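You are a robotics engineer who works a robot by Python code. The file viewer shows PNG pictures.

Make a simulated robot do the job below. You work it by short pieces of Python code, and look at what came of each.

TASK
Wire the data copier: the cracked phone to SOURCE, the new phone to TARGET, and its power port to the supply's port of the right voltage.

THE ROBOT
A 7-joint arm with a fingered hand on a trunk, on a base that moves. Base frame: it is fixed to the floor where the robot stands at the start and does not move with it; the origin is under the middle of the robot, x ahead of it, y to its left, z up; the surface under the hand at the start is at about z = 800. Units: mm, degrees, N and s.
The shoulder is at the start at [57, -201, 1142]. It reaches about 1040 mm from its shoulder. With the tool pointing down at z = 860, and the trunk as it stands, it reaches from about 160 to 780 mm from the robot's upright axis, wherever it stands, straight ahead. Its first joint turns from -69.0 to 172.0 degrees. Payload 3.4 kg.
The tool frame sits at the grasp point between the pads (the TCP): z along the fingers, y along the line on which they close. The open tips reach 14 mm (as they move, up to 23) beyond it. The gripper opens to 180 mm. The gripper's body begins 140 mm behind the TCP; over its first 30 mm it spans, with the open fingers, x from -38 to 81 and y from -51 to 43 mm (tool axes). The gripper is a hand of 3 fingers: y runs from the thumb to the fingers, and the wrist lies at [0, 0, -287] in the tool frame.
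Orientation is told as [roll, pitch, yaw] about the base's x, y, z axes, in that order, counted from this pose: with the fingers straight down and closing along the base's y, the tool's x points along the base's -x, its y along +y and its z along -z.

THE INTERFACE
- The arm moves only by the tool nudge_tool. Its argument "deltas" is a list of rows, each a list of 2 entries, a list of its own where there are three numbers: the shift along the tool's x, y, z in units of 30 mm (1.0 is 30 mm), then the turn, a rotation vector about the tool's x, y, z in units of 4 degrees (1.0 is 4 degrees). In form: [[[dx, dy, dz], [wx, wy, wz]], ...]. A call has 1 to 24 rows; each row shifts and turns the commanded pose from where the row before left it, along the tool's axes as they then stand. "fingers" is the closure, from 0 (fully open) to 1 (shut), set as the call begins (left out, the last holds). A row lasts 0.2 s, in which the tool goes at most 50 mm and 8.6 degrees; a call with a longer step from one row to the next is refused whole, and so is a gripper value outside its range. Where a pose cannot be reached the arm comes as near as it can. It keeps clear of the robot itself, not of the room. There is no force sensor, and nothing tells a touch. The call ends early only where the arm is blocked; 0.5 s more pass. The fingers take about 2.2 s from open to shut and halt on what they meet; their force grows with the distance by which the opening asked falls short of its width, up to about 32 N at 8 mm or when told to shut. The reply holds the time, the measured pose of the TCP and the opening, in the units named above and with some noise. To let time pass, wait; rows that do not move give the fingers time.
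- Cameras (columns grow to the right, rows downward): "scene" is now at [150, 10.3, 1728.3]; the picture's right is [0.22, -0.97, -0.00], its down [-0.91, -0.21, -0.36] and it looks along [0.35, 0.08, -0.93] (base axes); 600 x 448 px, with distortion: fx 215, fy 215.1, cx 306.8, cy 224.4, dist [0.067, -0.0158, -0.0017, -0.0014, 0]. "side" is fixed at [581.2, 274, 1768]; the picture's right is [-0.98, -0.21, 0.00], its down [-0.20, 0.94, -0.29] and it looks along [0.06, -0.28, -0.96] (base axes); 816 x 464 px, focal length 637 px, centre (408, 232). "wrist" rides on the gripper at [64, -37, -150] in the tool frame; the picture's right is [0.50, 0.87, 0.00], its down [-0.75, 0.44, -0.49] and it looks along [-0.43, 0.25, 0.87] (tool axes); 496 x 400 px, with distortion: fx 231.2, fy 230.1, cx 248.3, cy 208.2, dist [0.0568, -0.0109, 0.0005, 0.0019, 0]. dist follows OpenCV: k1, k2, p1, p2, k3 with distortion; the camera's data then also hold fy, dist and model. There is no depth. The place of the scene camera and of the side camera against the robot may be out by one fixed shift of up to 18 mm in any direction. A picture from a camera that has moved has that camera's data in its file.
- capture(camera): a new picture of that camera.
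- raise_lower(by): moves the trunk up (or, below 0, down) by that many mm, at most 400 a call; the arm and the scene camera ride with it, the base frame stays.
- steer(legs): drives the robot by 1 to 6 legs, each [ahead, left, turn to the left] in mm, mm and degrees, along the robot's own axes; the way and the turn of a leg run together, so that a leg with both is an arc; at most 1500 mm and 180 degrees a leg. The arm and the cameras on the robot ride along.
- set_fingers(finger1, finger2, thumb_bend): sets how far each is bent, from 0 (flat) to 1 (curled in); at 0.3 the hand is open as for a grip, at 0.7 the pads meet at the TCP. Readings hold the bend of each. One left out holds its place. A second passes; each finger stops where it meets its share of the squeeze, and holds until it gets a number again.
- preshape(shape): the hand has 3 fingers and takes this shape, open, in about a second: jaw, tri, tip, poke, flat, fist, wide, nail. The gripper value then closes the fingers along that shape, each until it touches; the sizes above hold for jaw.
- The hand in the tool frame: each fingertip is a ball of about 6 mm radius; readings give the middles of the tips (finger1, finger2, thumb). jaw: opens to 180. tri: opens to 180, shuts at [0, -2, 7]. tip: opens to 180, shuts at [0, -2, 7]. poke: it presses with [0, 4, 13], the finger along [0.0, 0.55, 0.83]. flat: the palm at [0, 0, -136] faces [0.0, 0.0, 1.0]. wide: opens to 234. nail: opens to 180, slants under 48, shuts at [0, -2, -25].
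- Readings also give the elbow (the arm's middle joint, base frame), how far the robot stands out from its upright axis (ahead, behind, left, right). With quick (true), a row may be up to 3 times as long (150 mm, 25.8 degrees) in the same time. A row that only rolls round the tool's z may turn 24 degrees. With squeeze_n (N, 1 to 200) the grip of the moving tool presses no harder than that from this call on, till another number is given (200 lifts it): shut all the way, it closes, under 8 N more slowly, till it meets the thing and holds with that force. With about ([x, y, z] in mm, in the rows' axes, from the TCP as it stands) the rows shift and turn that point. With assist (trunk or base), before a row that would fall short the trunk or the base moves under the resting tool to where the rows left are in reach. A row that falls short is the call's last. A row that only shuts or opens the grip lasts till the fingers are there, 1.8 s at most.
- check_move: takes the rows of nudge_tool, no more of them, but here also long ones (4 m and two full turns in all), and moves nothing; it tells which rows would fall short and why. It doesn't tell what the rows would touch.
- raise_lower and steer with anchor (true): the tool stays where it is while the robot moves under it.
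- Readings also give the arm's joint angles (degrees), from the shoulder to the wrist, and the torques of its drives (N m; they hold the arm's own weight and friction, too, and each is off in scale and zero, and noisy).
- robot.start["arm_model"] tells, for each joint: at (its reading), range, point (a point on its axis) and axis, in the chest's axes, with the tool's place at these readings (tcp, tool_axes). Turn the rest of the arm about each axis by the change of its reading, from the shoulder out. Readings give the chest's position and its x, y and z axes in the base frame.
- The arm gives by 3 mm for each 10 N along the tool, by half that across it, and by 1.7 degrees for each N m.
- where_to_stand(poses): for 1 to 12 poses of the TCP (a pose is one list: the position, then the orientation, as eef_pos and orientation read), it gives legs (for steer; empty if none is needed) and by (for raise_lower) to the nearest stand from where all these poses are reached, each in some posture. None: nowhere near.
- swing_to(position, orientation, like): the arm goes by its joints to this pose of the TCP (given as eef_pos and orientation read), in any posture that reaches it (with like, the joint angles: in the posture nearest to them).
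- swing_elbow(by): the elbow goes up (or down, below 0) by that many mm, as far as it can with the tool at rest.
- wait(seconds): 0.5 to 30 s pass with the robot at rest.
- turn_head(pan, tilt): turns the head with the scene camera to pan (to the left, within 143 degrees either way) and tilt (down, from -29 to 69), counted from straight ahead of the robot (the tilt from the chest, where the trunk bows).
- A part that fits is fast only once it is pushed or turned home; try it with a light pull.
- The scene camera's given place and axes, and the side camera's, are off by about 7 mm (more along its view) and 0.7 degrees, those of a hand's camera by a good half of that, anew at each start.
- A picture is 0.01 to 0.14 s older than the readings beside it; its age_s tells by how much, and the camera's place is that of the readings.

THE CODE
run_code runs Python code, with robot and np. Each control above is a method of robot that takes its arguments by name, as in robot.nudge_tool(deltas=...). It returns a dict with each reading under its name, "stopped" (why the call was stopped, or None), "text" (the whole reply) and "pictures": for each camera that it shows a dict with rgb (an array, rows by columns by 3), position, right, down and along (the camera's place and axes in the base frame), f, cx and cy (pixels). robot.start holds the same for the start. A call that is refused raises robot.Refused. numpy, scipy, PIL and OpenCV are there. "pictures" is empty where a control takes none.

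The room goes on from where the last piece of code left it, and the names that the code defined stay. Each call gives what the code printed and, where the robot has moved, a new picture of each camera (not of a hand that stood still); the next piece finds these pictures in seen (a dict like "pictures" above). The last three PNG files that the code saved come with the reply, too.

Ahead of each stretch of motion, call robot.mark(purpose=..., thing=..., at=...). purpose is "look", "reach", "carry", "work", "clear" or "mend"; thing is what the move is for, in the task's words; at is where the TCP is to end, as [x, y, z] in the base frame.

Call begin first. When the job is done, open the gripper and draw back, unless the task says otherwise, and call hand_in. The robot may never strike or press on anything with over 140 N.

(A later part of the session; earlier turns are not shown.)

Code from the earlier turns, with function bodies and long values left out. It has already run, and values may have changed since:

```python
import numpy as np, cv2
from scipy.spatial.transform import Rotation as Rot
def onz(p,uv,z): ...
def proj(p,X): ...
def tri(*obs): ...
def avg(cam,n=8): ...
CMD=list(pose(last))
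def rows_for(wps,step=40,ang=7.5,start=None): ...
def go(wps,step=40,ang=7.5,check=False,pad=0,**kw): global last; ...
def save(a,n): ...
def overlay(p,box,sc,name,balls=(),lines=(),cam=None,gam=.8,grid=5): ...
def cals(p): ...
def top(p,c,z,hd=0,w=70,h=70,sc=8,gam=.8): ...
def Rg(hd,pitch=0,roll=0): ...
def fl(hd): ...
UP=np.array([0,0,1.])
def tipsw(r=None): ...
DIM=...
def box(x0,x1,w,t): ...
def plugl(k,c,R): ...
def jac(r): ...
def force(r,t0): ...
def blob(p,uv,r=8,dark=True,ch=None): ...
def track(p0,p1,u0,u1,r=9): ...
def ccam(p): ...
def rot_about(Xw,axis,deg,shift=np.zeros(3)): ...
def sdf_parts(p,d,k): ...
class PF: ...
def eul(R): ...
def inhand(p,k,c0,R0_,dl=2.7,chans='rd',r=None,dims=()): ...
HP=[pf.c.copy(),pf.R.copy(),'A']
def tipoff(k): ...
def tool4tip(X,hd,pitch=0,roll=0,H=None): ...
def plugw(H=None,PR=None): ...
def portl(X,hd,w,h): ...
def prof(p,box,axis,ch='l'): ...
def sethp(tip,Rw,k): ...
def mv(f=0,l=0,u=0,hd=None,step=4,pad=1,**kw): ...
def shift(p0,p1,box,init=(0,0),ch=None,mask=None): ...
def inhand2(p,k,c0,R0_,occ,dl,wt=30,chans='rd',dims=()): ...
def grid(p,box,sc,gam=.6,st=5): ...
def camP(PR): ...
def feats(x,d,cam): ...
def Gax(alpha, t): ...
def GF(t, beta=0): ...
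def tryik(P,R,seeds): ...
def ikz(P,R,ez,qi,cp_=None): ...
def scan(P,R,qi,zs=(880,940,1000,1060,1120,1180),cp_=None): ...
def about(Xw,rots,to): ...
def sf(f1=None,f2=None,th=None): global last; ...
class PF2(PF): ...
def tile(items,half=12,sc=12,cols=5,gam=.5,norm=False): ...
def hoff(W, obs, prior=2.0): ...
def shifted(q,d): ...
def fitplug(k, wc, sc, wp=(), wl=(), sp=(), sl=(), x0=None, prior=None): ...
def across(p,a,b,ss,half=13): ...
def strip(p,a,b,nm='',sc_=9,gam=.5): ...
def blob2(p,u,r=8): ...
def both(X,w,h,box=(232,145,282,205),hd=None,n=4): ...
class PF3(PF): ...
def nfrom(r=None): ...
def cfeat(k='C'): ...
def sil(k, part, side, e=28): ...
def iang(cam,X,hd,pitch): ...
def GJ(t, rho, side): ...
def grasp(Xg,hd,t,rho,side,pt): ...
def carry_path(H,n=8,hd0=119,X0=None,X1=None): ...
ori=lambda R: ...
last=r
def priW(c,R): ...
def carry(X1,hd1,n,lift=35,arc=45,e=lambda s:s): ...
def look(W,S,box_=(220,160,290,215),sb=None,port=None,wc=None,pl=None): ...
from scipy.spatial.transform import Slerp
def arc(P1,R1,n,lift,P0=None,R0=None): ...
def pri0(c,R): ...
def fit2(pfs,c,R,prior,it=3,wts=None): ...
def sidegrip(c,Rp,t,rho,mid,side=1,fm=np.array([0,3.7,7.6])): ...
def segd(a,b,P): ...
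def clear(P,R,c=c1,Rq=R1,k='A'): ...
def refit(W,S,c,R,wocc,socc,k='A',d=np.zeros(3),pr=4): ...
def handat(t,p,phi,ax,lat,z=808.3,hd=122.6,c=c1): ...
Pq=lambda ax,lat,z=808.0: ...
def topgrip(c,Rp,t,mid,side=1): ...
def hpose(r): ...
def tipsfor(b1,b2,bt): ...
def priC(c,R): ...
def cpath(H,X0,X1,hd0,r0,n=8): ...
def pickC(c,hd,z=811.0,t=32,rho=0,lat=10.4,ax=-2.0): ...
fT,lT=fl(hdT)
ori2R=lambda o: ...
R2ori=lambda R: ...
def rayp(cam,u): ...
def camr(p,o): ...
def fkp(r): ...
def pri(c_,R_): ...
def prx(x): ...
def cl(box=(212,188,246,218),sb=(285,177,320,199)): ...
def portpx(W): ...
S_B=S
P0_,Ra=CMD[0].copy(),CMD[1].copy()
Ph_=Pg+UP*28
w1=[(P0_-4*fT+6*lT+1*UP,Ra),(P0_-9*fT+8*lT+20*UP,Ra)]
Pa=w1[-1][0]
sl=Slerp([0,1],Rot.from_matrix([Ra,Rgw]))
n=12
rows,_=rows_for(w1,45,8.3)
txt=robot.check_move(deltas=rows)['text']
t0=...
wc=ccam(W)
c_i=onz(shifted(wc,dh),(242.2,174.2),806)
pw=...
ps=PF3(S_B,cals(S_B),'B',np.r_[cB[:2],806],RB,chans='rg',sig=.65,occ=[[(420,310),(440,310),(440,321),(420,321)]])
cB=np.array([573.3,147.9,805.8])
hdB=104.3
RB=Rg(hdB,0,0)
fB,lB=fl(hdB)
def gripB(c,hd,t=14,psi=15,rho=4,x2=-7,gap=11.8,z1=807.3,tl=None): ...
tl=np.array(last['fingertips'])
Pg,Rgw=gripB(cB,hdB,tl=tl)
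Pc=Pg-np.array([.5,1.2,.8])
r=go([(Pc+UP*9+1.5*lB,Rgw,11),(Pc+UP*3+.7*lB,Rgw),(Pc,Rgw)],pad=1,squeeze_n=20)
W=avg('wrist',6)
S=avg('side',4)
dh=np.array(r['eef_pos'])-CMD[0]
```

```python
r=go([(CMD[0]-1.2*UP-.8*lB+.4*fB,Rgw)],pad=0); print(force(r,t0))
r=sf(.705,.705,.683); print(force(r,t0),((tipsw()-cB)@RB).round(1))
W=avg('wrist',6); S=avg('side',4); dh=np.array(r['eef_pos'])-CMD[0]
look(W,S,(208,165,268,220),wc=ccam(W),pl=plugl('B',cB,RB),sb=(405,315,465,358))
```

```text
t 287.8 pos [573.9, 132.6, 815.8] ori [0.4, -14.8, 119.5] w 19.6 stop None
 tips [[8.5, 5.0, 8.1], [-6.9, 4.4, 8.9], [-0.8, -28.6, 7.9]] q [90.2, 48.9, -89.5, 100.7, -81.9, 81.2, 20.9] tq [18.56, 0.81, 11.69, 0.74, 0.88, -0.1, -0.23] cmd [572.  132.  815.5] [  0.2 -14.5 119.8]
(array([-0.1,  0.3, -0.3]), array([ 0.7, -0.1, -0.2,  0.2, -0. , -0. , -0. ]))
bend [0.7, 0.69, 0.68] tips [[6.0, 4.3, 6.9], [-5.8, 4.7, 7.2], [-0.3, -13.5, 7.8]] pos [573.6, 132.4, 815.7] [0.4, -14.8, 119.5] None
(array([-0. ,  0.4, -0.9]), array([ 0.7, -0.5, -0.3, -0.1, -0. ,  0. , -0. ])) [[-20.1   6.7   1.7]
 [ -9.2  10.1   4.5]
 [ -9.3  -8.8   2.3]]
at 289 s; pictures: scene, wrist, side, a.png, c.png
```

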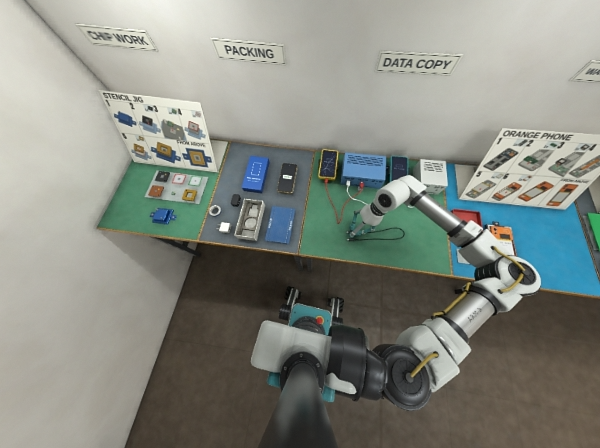

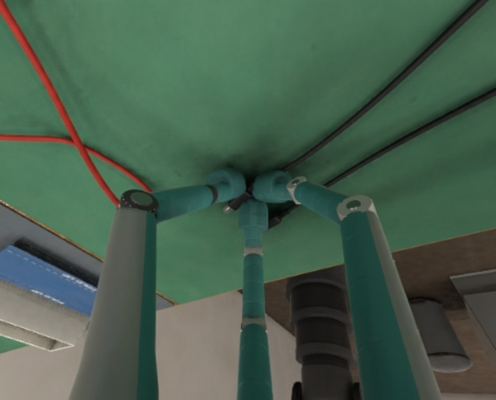

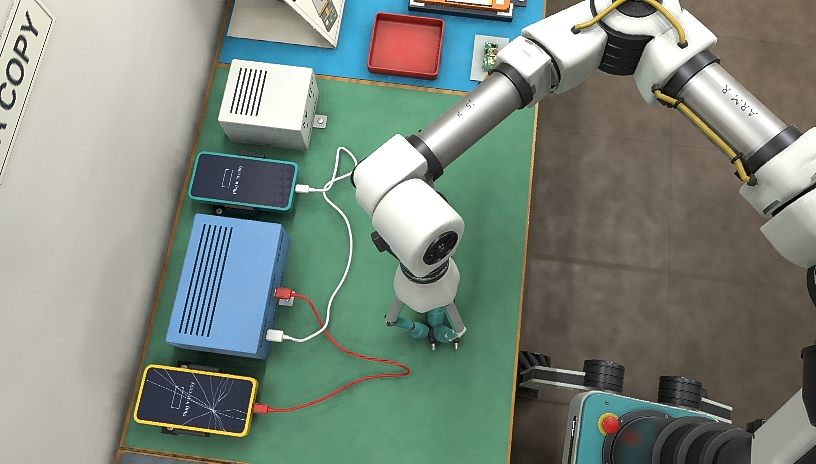

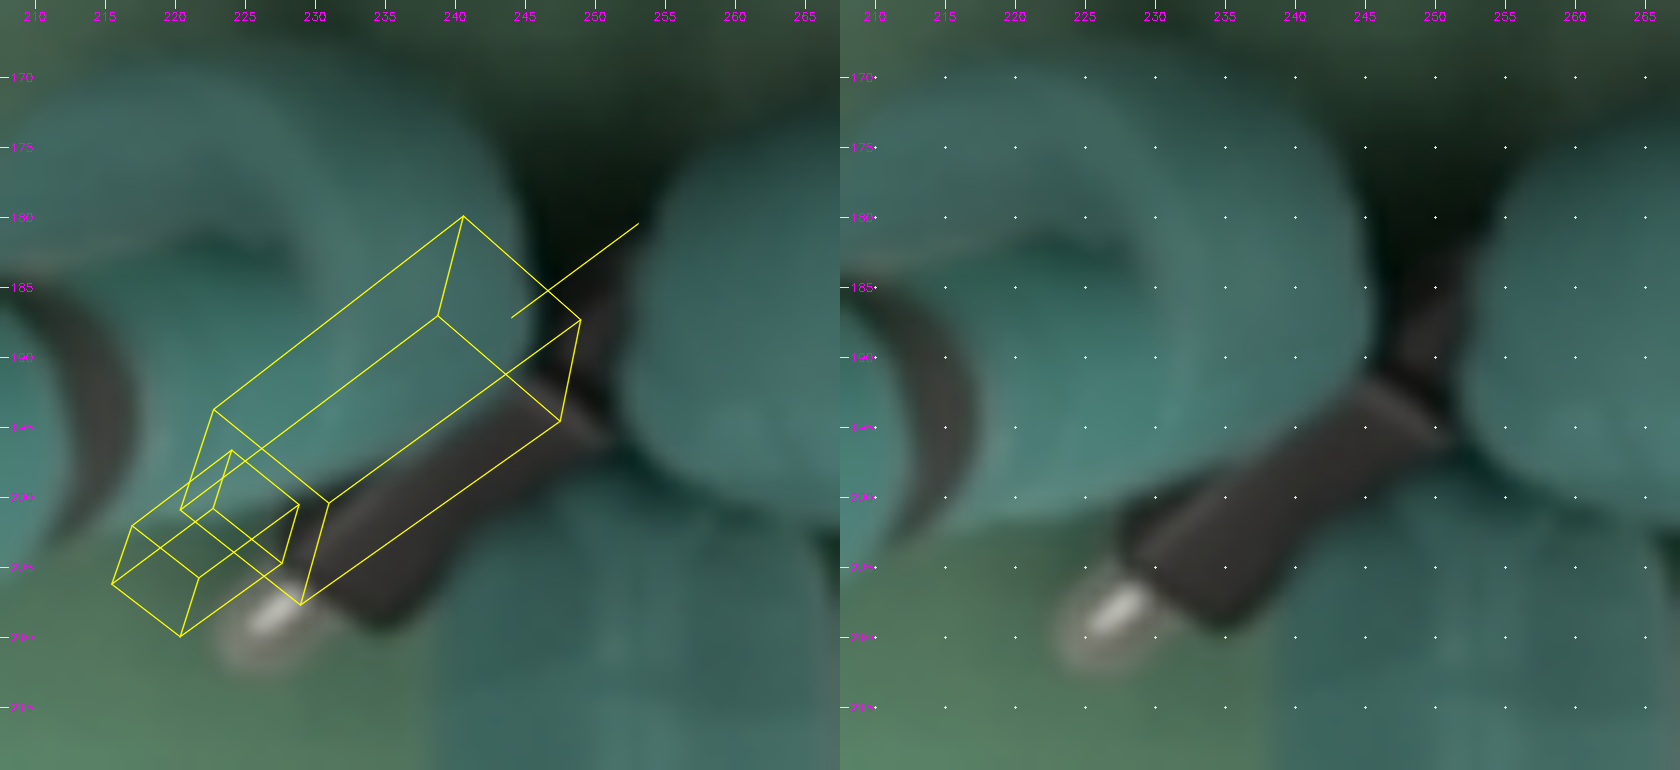

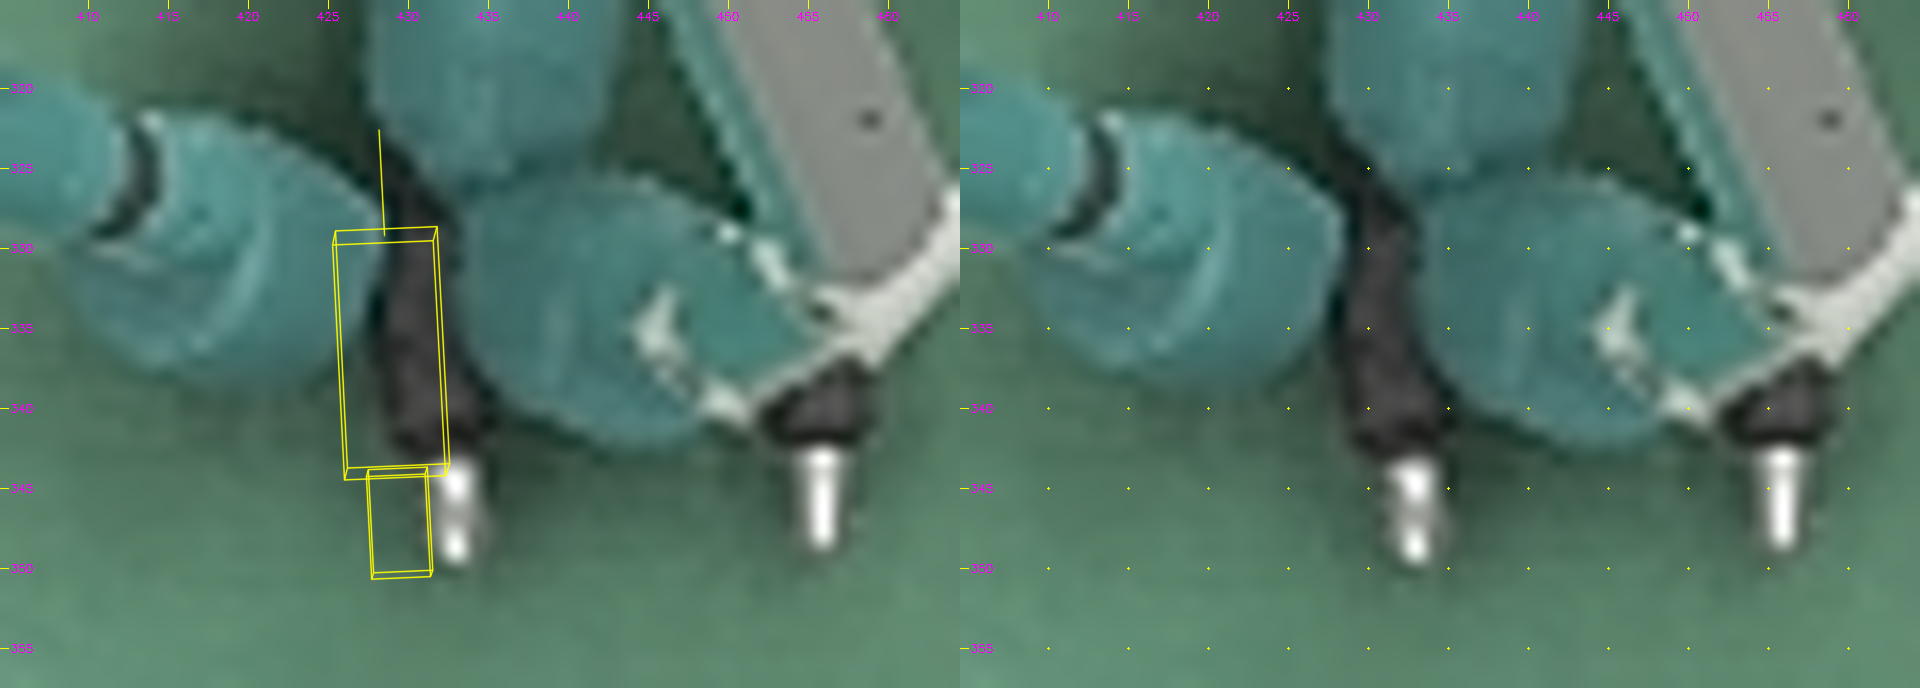

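```python
wc=ccam(W); sc=cals(S)
thB=[(205,165),(235,168),(243,173),(246,185),(246,190),(240,194),(234,197.5),(225,200),(205,204)]
fgB=[(262,170),(255,176),(252.5,185),(251.5,192),(252,196),(246,198),(240.5,202),(238.5,207),(238,220),(275,220),(275,168)]
dk=[(243,165),(256,165),(256,184),(246,184)]
WOCB=[thB,fgB,dk]
c_i=onz(wc,(239.3,196.8),805.4); R_i=Rg(107,0,0)
pw=PF3(W,wc,'B',c_i,R_i,chans='rg',occ=WOCB)
cg,Rgp=fit2([pw],c_i,R_i,lambda c_,R_:np.r_[(c_-c_i)/np.array([1.5,1.5,.2]),eul(R_)[1]/1,eul(R_)[2]/4]); pw.show('a.png')
print(c_i,(CMD[0]+np.array(last['fingertips'])@CMD[1].T-cg)@Rgp)
overlay(S,(415,318,450,355),18,'c.png',[],plugl('B',cg,Rgp),cam=sc)
VA=camr([769.7,-22.1,844.2],[-75.3,-9.1,36.9]); VB=camr([739.4,-58.9,833.2],[18.2,-25.3,-20.9])
save(grid(S_B,(285,60,335,155),12,.9),'b.png')
print('12V',tri((VA,(236,89)),(VB,(88,243))))
VC=camr([783.4,-28.3,853.6],[4.2,-10.6,5.1]); VD=camr([748.9,-26.3,841.9],[0.25,-9.1,30.7])
print('5V',tri((VA,(234.5,123)),(VC,(92,157)),(VD,(50,113))))
```

```text
[568.24 146.48 805.32] [106.88  -1.69  -6.97]
[569.02 146.11 805.4 ] [[-19.9    3.65   1.9 ]
 [ -8.86   6.22   5.24]
 [ -9.77 -12.28   0.92]]
12V (array([ 840.15, -193.67,  839.31]), [0.7198316008080785, 0.719831600808265])
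5V (array([ 832.61, -136.51,  839.86]), [0.12913769101867725, 0.1531233829486037, 0.02572746774004282])
at 289 s; pictures: a.png, c.png, b.png
```

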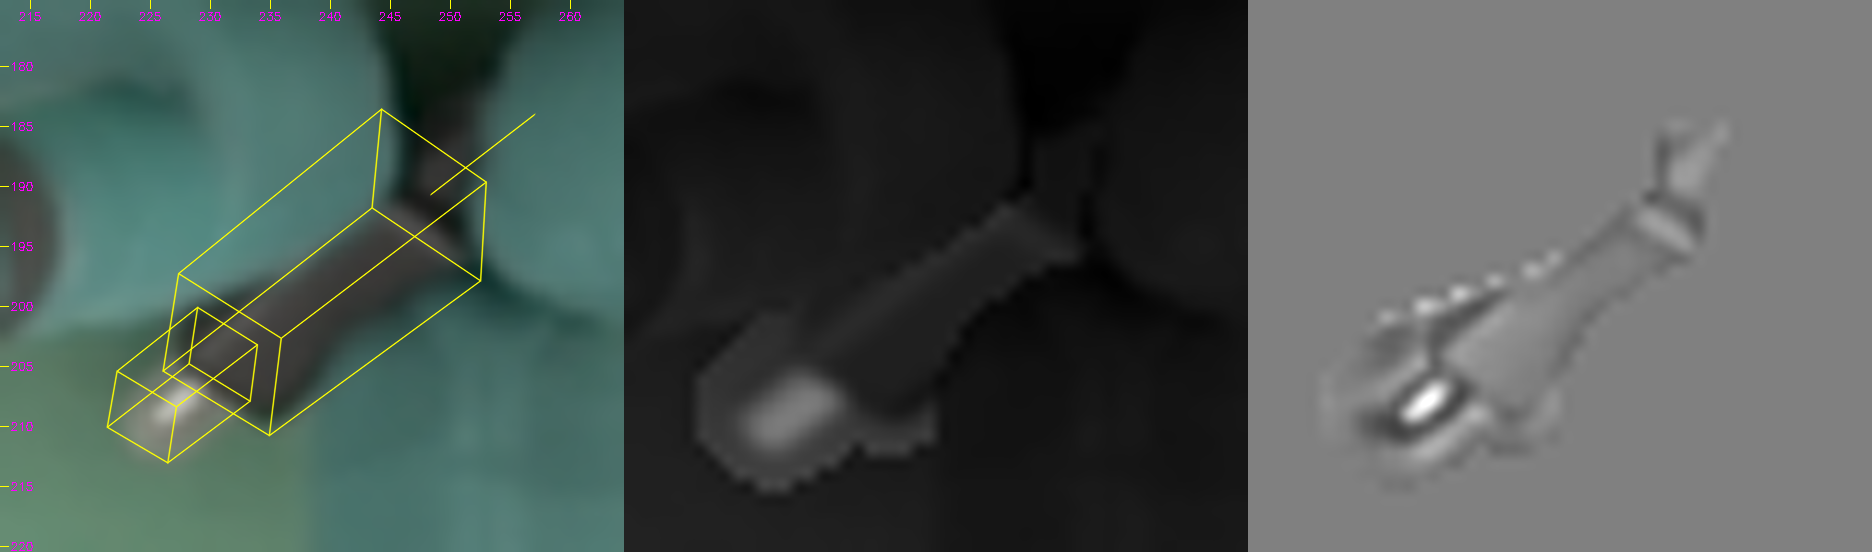

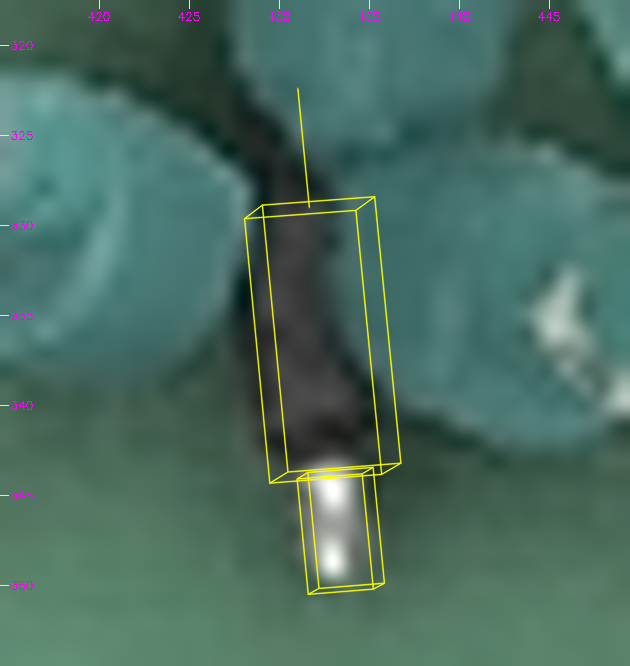

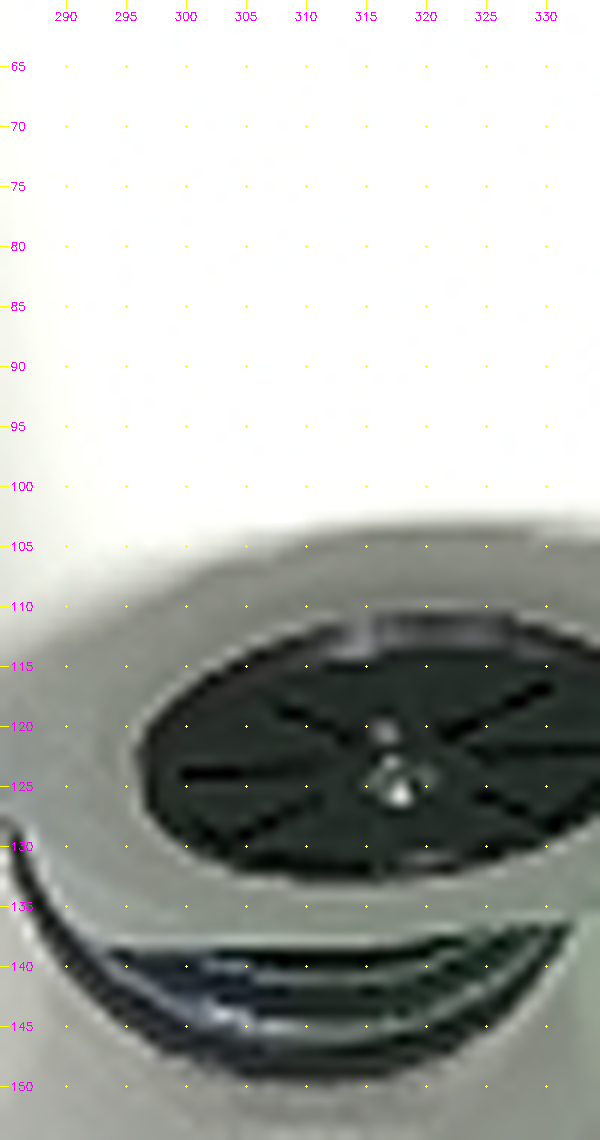

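```python
S=avg('side',10); sc=cals(S)
save(grid(S,(210,50,335,158),10,.9,st=10),'b.png')
save(top(sc,(885,-160),878,hd=5,w=160,h=160,sc=6,gam=1.5),'a.png')
Sc=avg('scene',8); save(grid(Sc,(410,155,455,200),20,.9),'c.png')
```

```text
at 289 s; pictures: b.png, a.png, c.png
```

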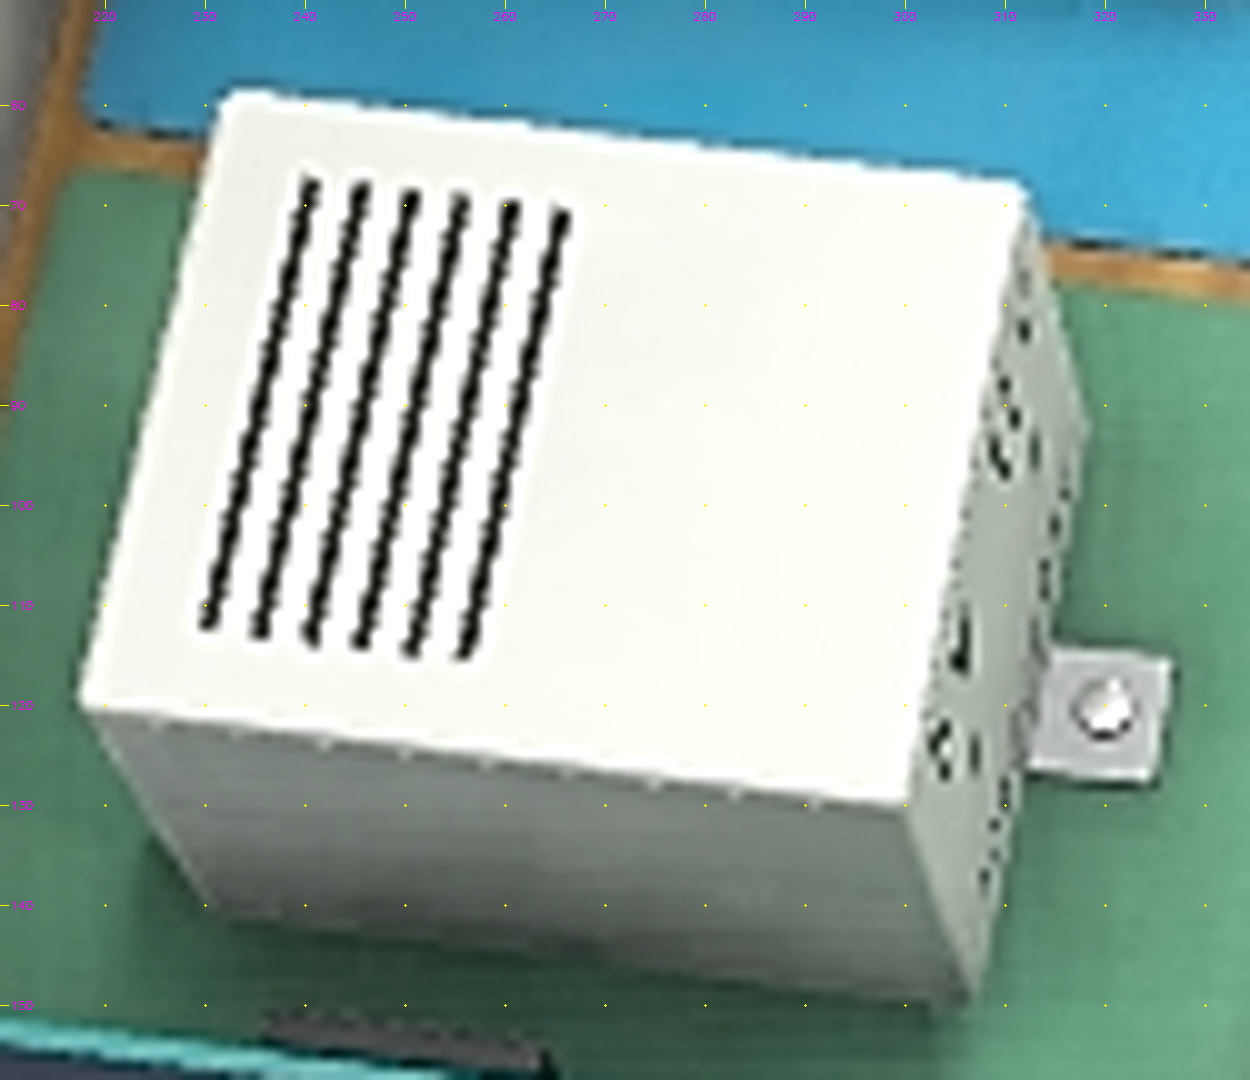

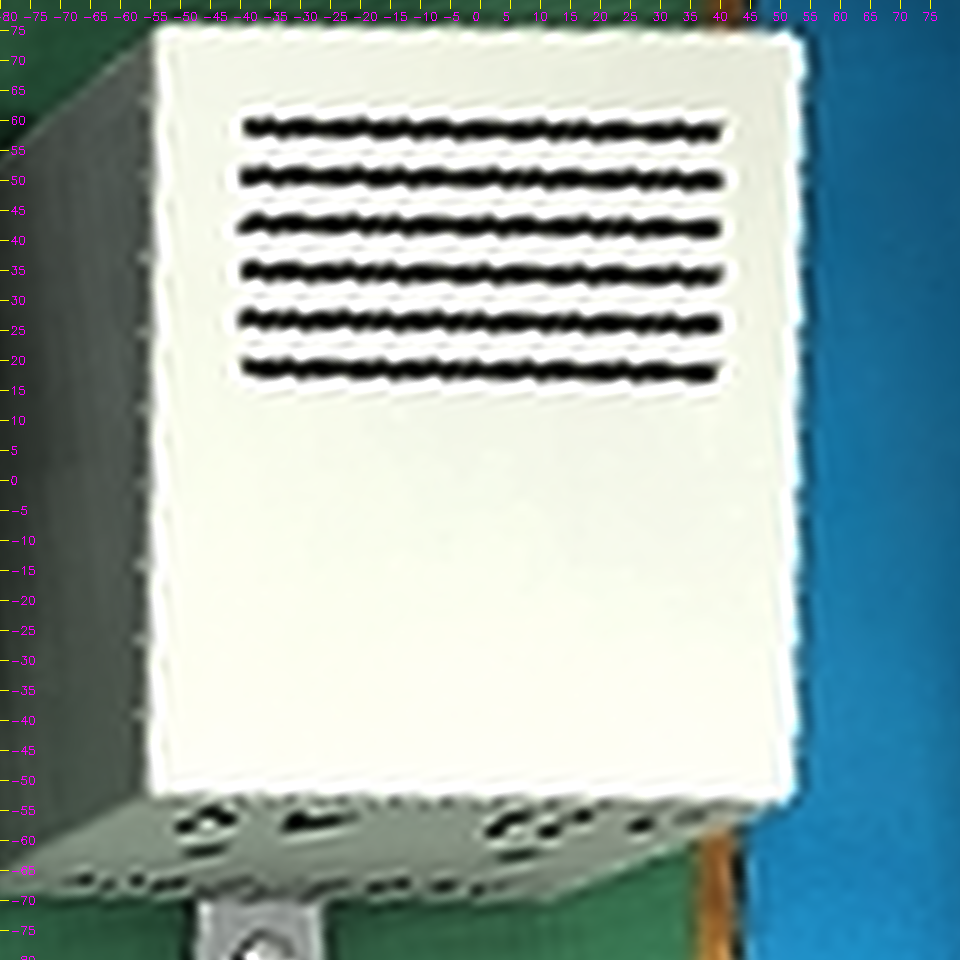

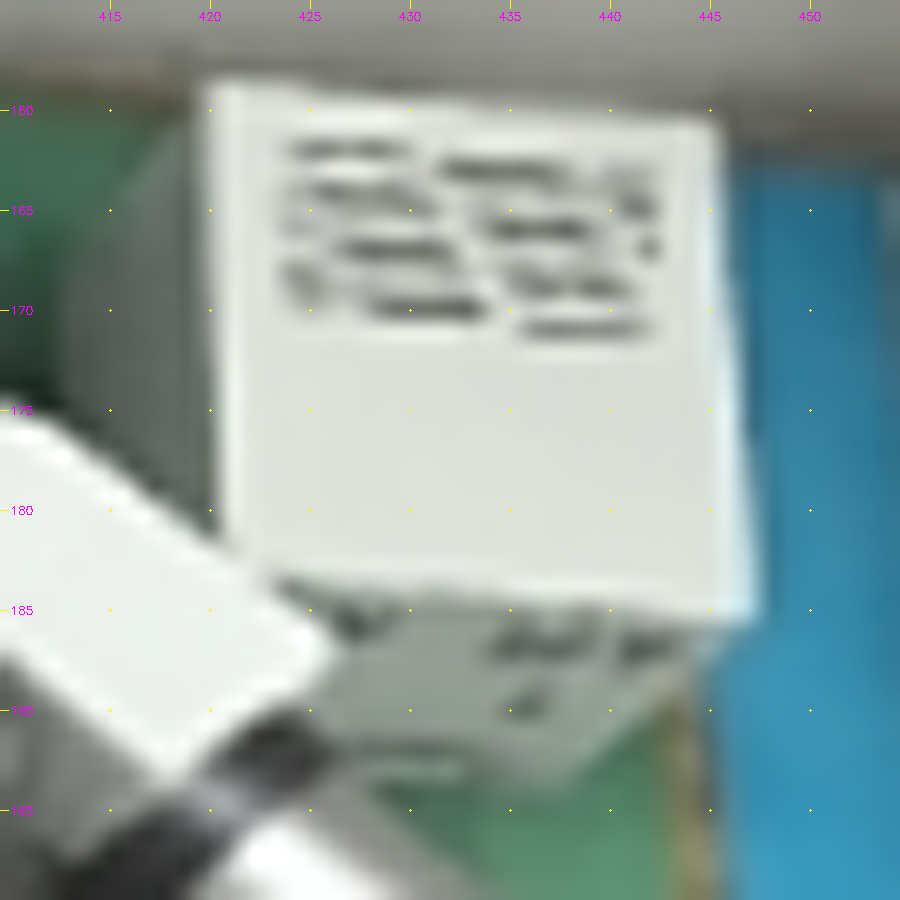

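```python
from scipy.interpolate import CubicSpline, PchipInterpolator
hdS=4.4; fS,lS=fl(hdS)
print(onz(sc,(313,94.5),841),onz(sc,(307,125),841))
V12=np.array([837.5,-192.5,840.5])
Rw=Rg(107,-.5,-4); sethp(cg+Rw[:,0]*tipoff('B'),Rw,'B')
X0,(h0,p0,r0)=plugw(); X1=V12-26*fS-1.0*UP
ks=[0,.07,.3,.56,.8,1]
KX=np.array([X0,X0+[3,1,22],[672,105,880],[738,-10,895],[778,-125,872],X1]); KH=[h0,h0-3,70,32,11,hdS]
fx=PchipInterpolator(ks,KX); fh=PchipInterpolator(ks,KH)
ss=np.r_[.03,np.linspace(.07,.94,16),.98,1]
wps=[tool4tip(fx(s),float(fh(s)),p0*(1-s),r0*(1-s)) for s in ss]
rows,_=rows_for(wps,42,8.3); txt=robot.check_move(deltas=rows)['text']; print(len(rows),txt,R2ori(wps[-1][1]))
if 'every row' in txt and len(rows)<24:
    robot.mark(purpose='carry',thing='black power cable, plug to the supply 12 V port',at=[float(v) for v in wps[-1][0]])
    r=go(wps,step=42,ang=8.3,pad=1); t0=np.array(r['joint torques']); print(np.array(r['eef_pos'])-CMD[0],r['elbow'])
    W=avg('wrist',6); S=avg('side',4)
    look(W,S,(195,175,265,235),port=(V12,hdS,6,6))
```

```text
[ 833.38 -190.69  841.  ] [ 829.34 -136.18  841.  ]
Traceback (most recent call last):
  File "code265", line 12, in <module>
    rows,_=rows_for(wps,42,8.3); txt=robot.check_move(deltas=rows)['text']; print(len(rows),txt,R2ori(wps[-1][1]))
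                                     ~~~~~~~~~~~~~~~~^^^^^^^^^^^^^
Refused: the rows must be a list of 1 to 24 entries
at 289 s; pictures: none, as the robot has not moved
```

```python
V12=np.array([836,-191.8,840.5]); X1=V12-26*fS-1.0*UP; KX[-1]=X1; fx=PchipInterpolator(ks,KX)
def even(fn,n,step=40,ang=8,slow=(.35,.7)):
    s=np.linspace(0,1,400); Q=[fn(v) for v in s]
    d=[max(np.linalg.norm(b[0]-a[0])/step,np.degrees(Rot.from_matrix(a[1].T@b[1]).magnitude())/ang) for a,b in zip(Q[:-1],Q[1:])]
    C=np.r_[0,np.cumsum(d)]; w=np.r_[slow,np.ones(n-2*len(slow)),slow[::-1]]; w=np.cumsum(w)/w.sum()*C[-1]
    print('rows needed',C[-1],'per row',np.diff(w).max()); return [fn(np.interp(v,C,s)) for v in w]
wps=even(lambda s:tool4tip(fx(s),float(fh(s)),p0*(1-s),r0*(1-s)),21)
rows,_=rows_for(wps,42,8.3); print(len(rows)); txt=robot.check_move(deltas=rows)['text']; print(txt,R2ori(wps[-1][1]))
if 'every row' in txt and len(rows)<24:
    robot.mark(purpose='carry',thing='black power cable, plug to the supply 12 V port',at=[float(v) for v in wps[-1][0]])
    r=go(wps,step=42,ang=8.3,pad=1); t0=np.array(r['joint torques']); print(np.array(r['eef_pos'])-CMD[0],r['elbow'])
    W=avg('wrist',6); S=avg('side',4)
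    look(W,S,(195,175,265,235),port=(V12,hdS,6,6))
```

```text
rows needed 14.487330123995354 per row 0.7584989593714866
21
every row is in reach
fingertips at the last pose, as now bent (base frame): [[769.0, -193.0, 843.0], [780.0, -189.0, 846.0], [780.0, -207.0, 842.0]] [  4.1  -15.89  16.12]
t 293.9 pos [772.6, -195.0, 850.1] ori [4.1, -15.9, 15.8] w 2.4 stop None
 tips [[5.1, 2.8, 6.4], [-5.6, 3.4, 7.3], [-0.3, -13.5, 7.8]] q [93.9, 62.1, -88.1, 64.9, -83.4, 73.9, 75.2] tq [18.25, -0.12, 11.22, -0.58, 0.84, -0.27, -0.21] cmd [ 774.7 -196.6  849.6] [  4.1 -15.9  16.1]
[-2.1   1.64  0.51] [346.0, -280.7, 1129.4]
at 294 s; pictures: scene, wrist, side, a.png, c.png
```

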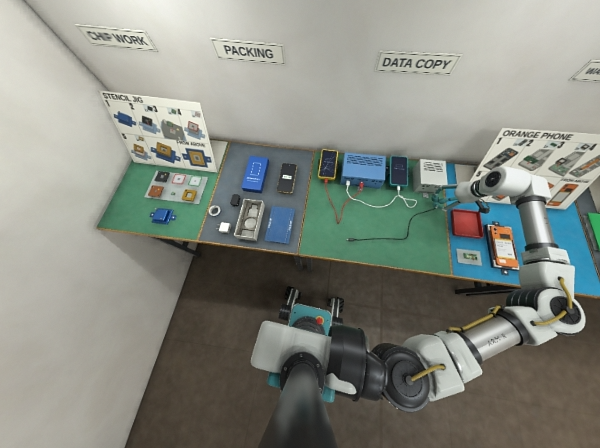

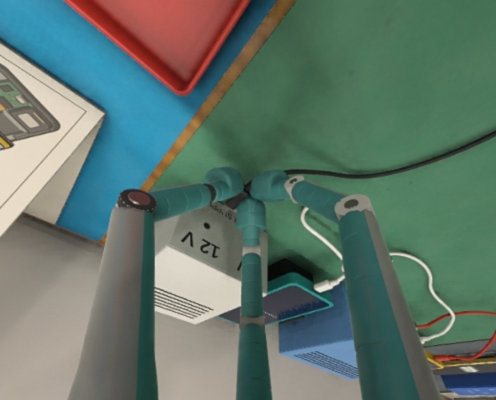

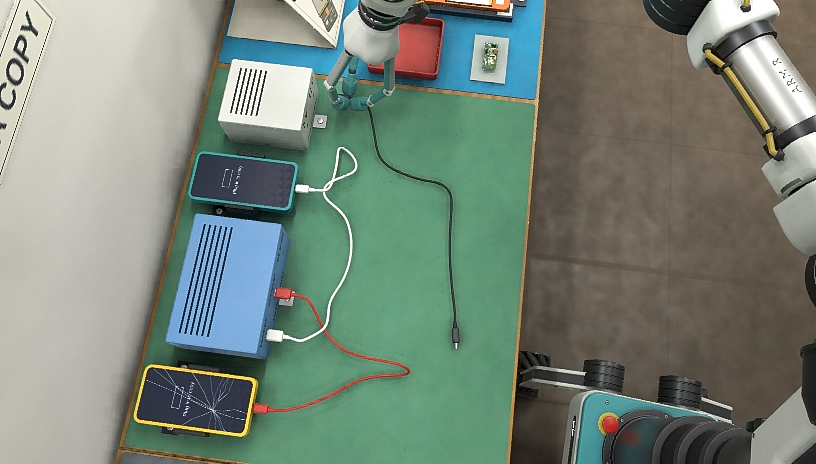

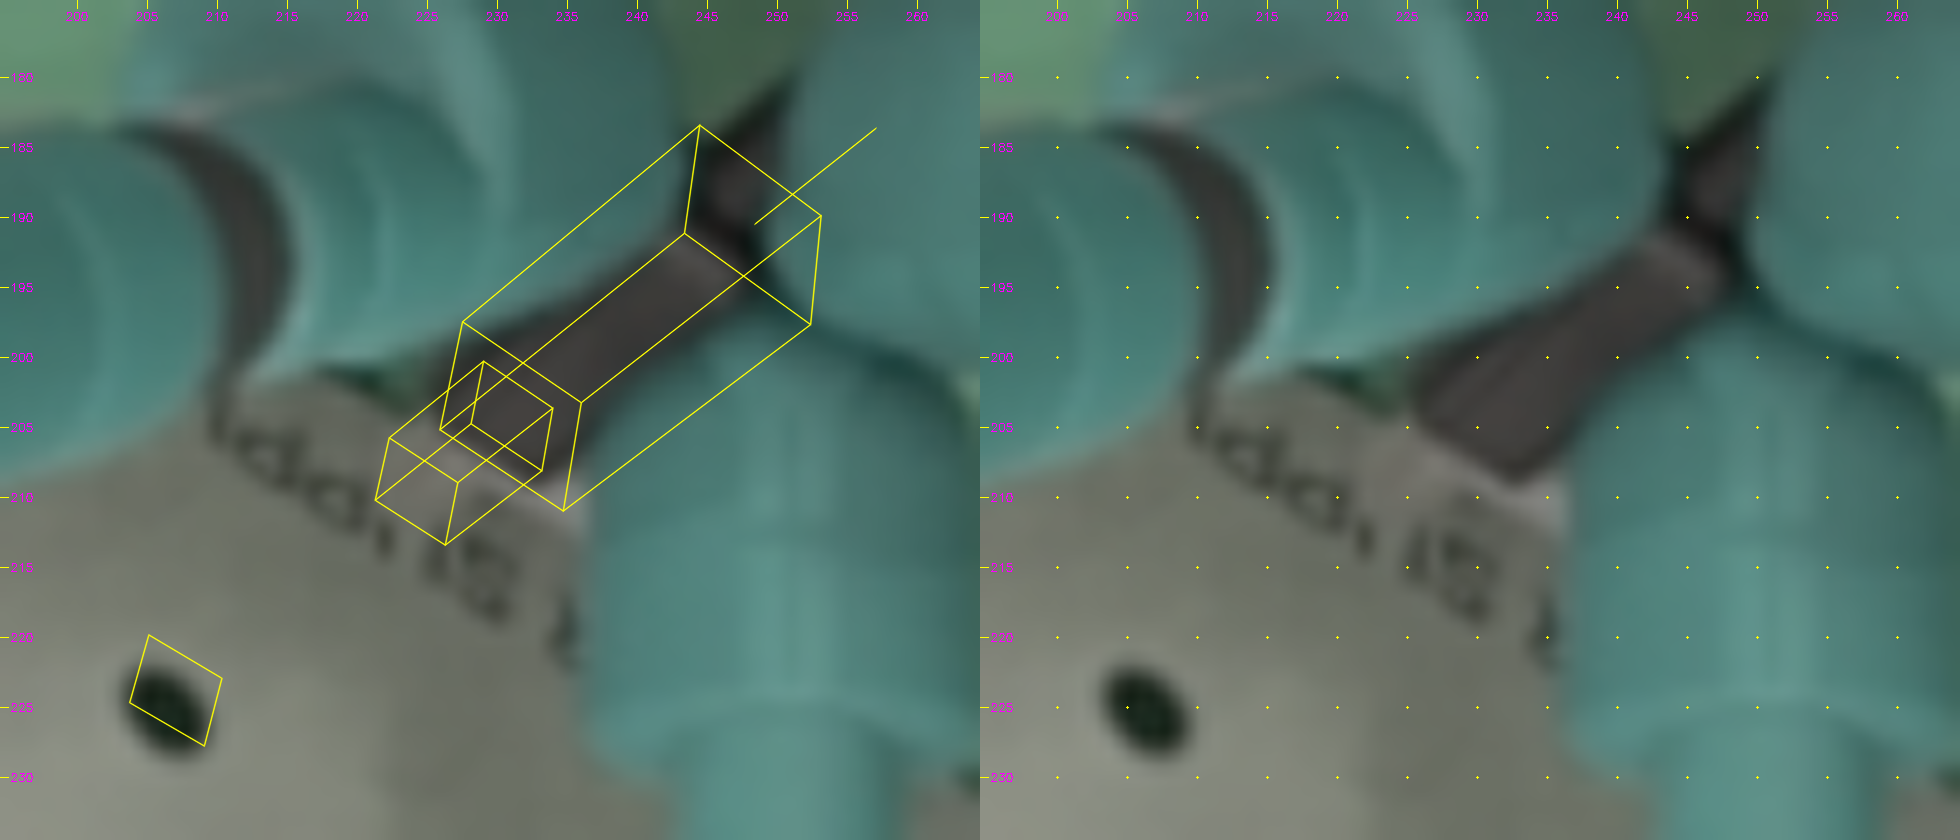

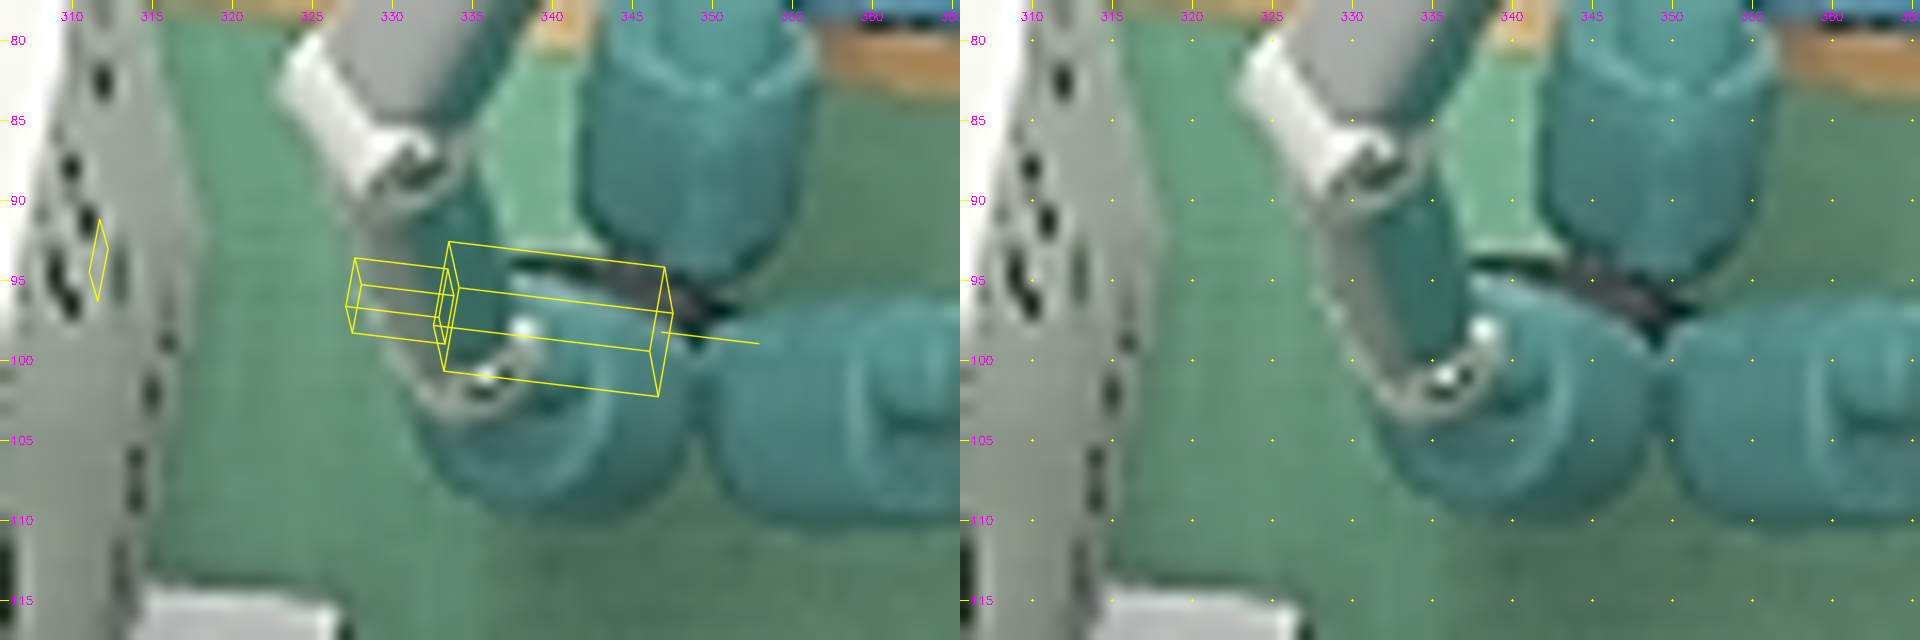

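```python
wc=ccam(W); sc=cals(S)
thB2=[(205,165),(235,168),(242,175),(243.5,186),(243,189.5),(238,193.5),(231,197),(223,199.5),(205,203)]
fgB2=[(260,170),(253,176),(250.5,185),(249.3,191),(250,196),(245,197.5),(239,201.5),(236.5,206),(236,222),(275,222),(275,168)]
txtm=[(208,203),(220,206),(234,212),(236,225),(208,225)]
WOCB2=[thB2,fgB2,txtm]
c_i=onz(wc,proj(wc,CMD[0]+CMD[1]@HP[0])+[-2.2,-.8],839.5); R_i=CMD[1]@HP[1]
pw=PF3(W,wc,'B',c_i,R_i,chans='rg',occ=WOCB2)
cg,Rgp=fit2([pw],c_i,R_i,lambda c_,R_:np.r_[(c_-c_i)/np.array([1.5,1.5,.2]),eul(R_)[1]/2,eul(R_)[2]/4]); pw.show('a.png')
tipc=cg+Rgp[:,0]*tipoff('B'); print(c_i,tipc,proj(wc,tipc))
uV=blob2(W,(206,225)); print(uV)
dh=np.array(last['eef_pos'])-CMD[0]
for z in (837,839,841): 
    X=onz(wc,uV,z); print(z,X,X+dh,((X-tipc)@fS).round(1),((X-tipc)@lS).round(1),proj(sc,X+dh-np.array([3.9,.4,-2.7])))
W24=avg('wrist',24); a=W24['f32'][198:220,214:240]; a=np.clip((a-70)/70,0,1)*255
save(cv2.resize(a.astype(np.uint8),None,fx=30,fy=30,interpolation=cv2.INTER_CUBIC),'b.png')
```

```text
[ 790.97 -197.19  839.38] [ 7.29 -2.27  2.48]
[ 790.41 -197.16  839.5 ] [ 811.29 -194.59  838.57] [222.83 208.93]
[206.42 225.34]
837 [ 842.07 -188.59  837.  ] [ 839.97 -186.95  837.51] 31.1 3.6 [310.94  96.24]
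839 [ 839.9  -189.82  839.  ] [ 837.8  -188.19  839.51] 28.9 2.6 [312.26  95.21]
841 [ 837.73 -191.06  841.  ] [ 835.63 -189.42  841.51] 26.6 1.5 [313.58  94.18]
at 294 s; pictures: a.png, b.png
```

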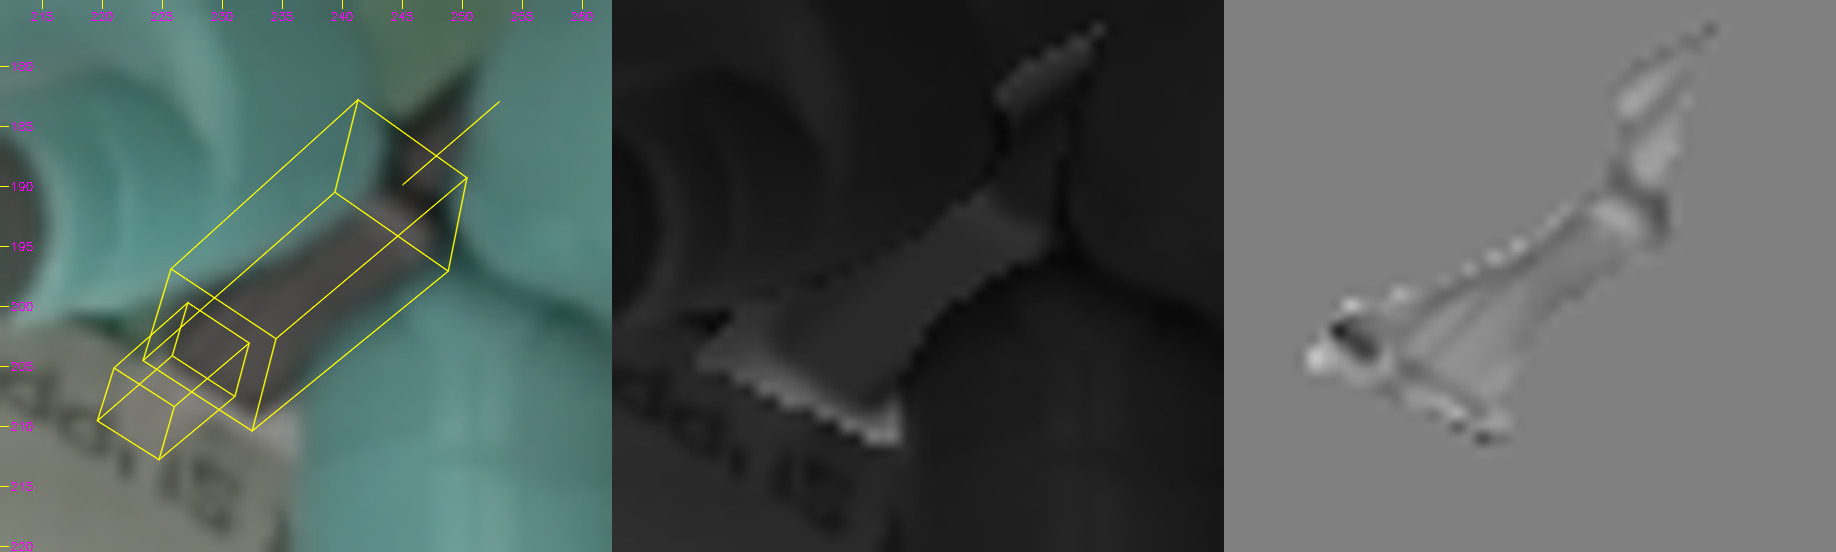

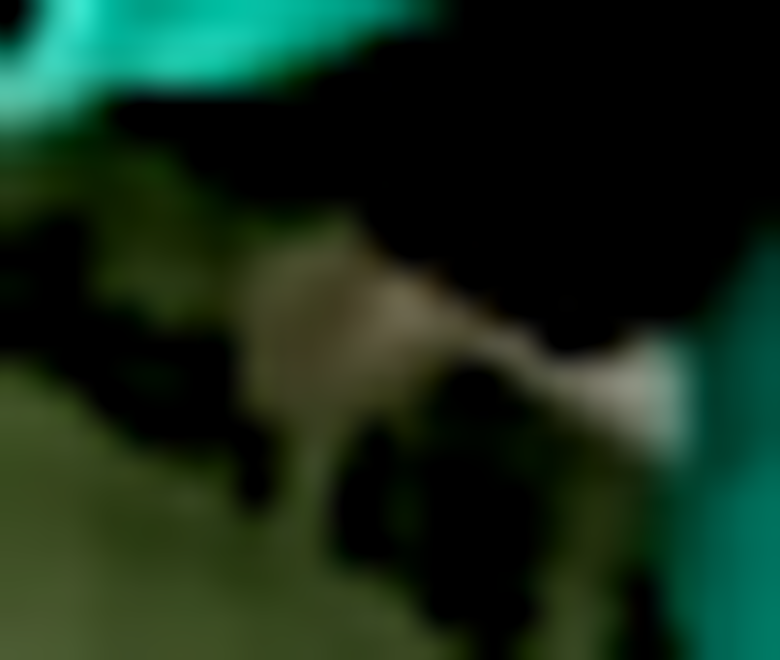

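```python
Rw=Rg(6,-.5,0); sethp(onz(wc,(222.6,209.0),839.3),Rw,'B')
V12h=onz(wc,uV,839.9); print(V12h,plugw())
robot.mark(purpose='work',thing='black power cable, plug into the supply 12 V port',at=[float(v) for v in tool4tip(V12h+9*fS,hdS)[0]])
r=go([tool4tip(V12h-10*fS,hdS)+(10,),tool4tip(V12h-4*fS,hdS)+(6,)],pad=1); print(force(r,t0),np.array(r['eef_pos'])-CMD[0])
W=avg('wrist',16); S=avg('side',6)
look(W,S,(208,195,243,225),port=(V12h,hdS,6,6),sb=(302,80,347,110))
def enh(W,box,sc_,lo,hi): 
    p=dict(W); p['f32']=np.clip((W['f32']-lo)/(hi-lo),0,1)*255; p['rgb']=p['f32'].astype(np.uint8); return grid(p,box,sc_,1)
save(enh(W,(208,195,243,225),24,20,150),'b.png')
```

```text
[ 838.92 -190.38  839.9 ] (array([ 810.88, -195.08,  839.3 ]), array([ 6. , -0.5,  0. ]))
t 295.1 pos [797.7, -191.6, 851.9] ori [4.2, -16.4, 14.3] w 2.4 stop None
 tips [[5.1, 2.8, 6.4], [-5.6, 3.4, 7.3], [-0.3, -13.5, 7.8]] q [94.0, 58.5, -87.7, 59.8, -83.5, 73.7, 75.3] tq [19.68, -0.14, 10.91, -0.46, 0.81, -0.28, -0.27] cmd [ 798.6 -191.2  849.9] [  4.  -16.4  14.5]
(array([ 0.1,  0.2, -0.5]), array([ 1.1, -0.2, -0.5,  0.2, -0. ,  0. , -0.1])) [-0.94 -0.36  2.02]
at 295 s; pictures: scene, wrist, side, a.png, c.png, b.png
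```

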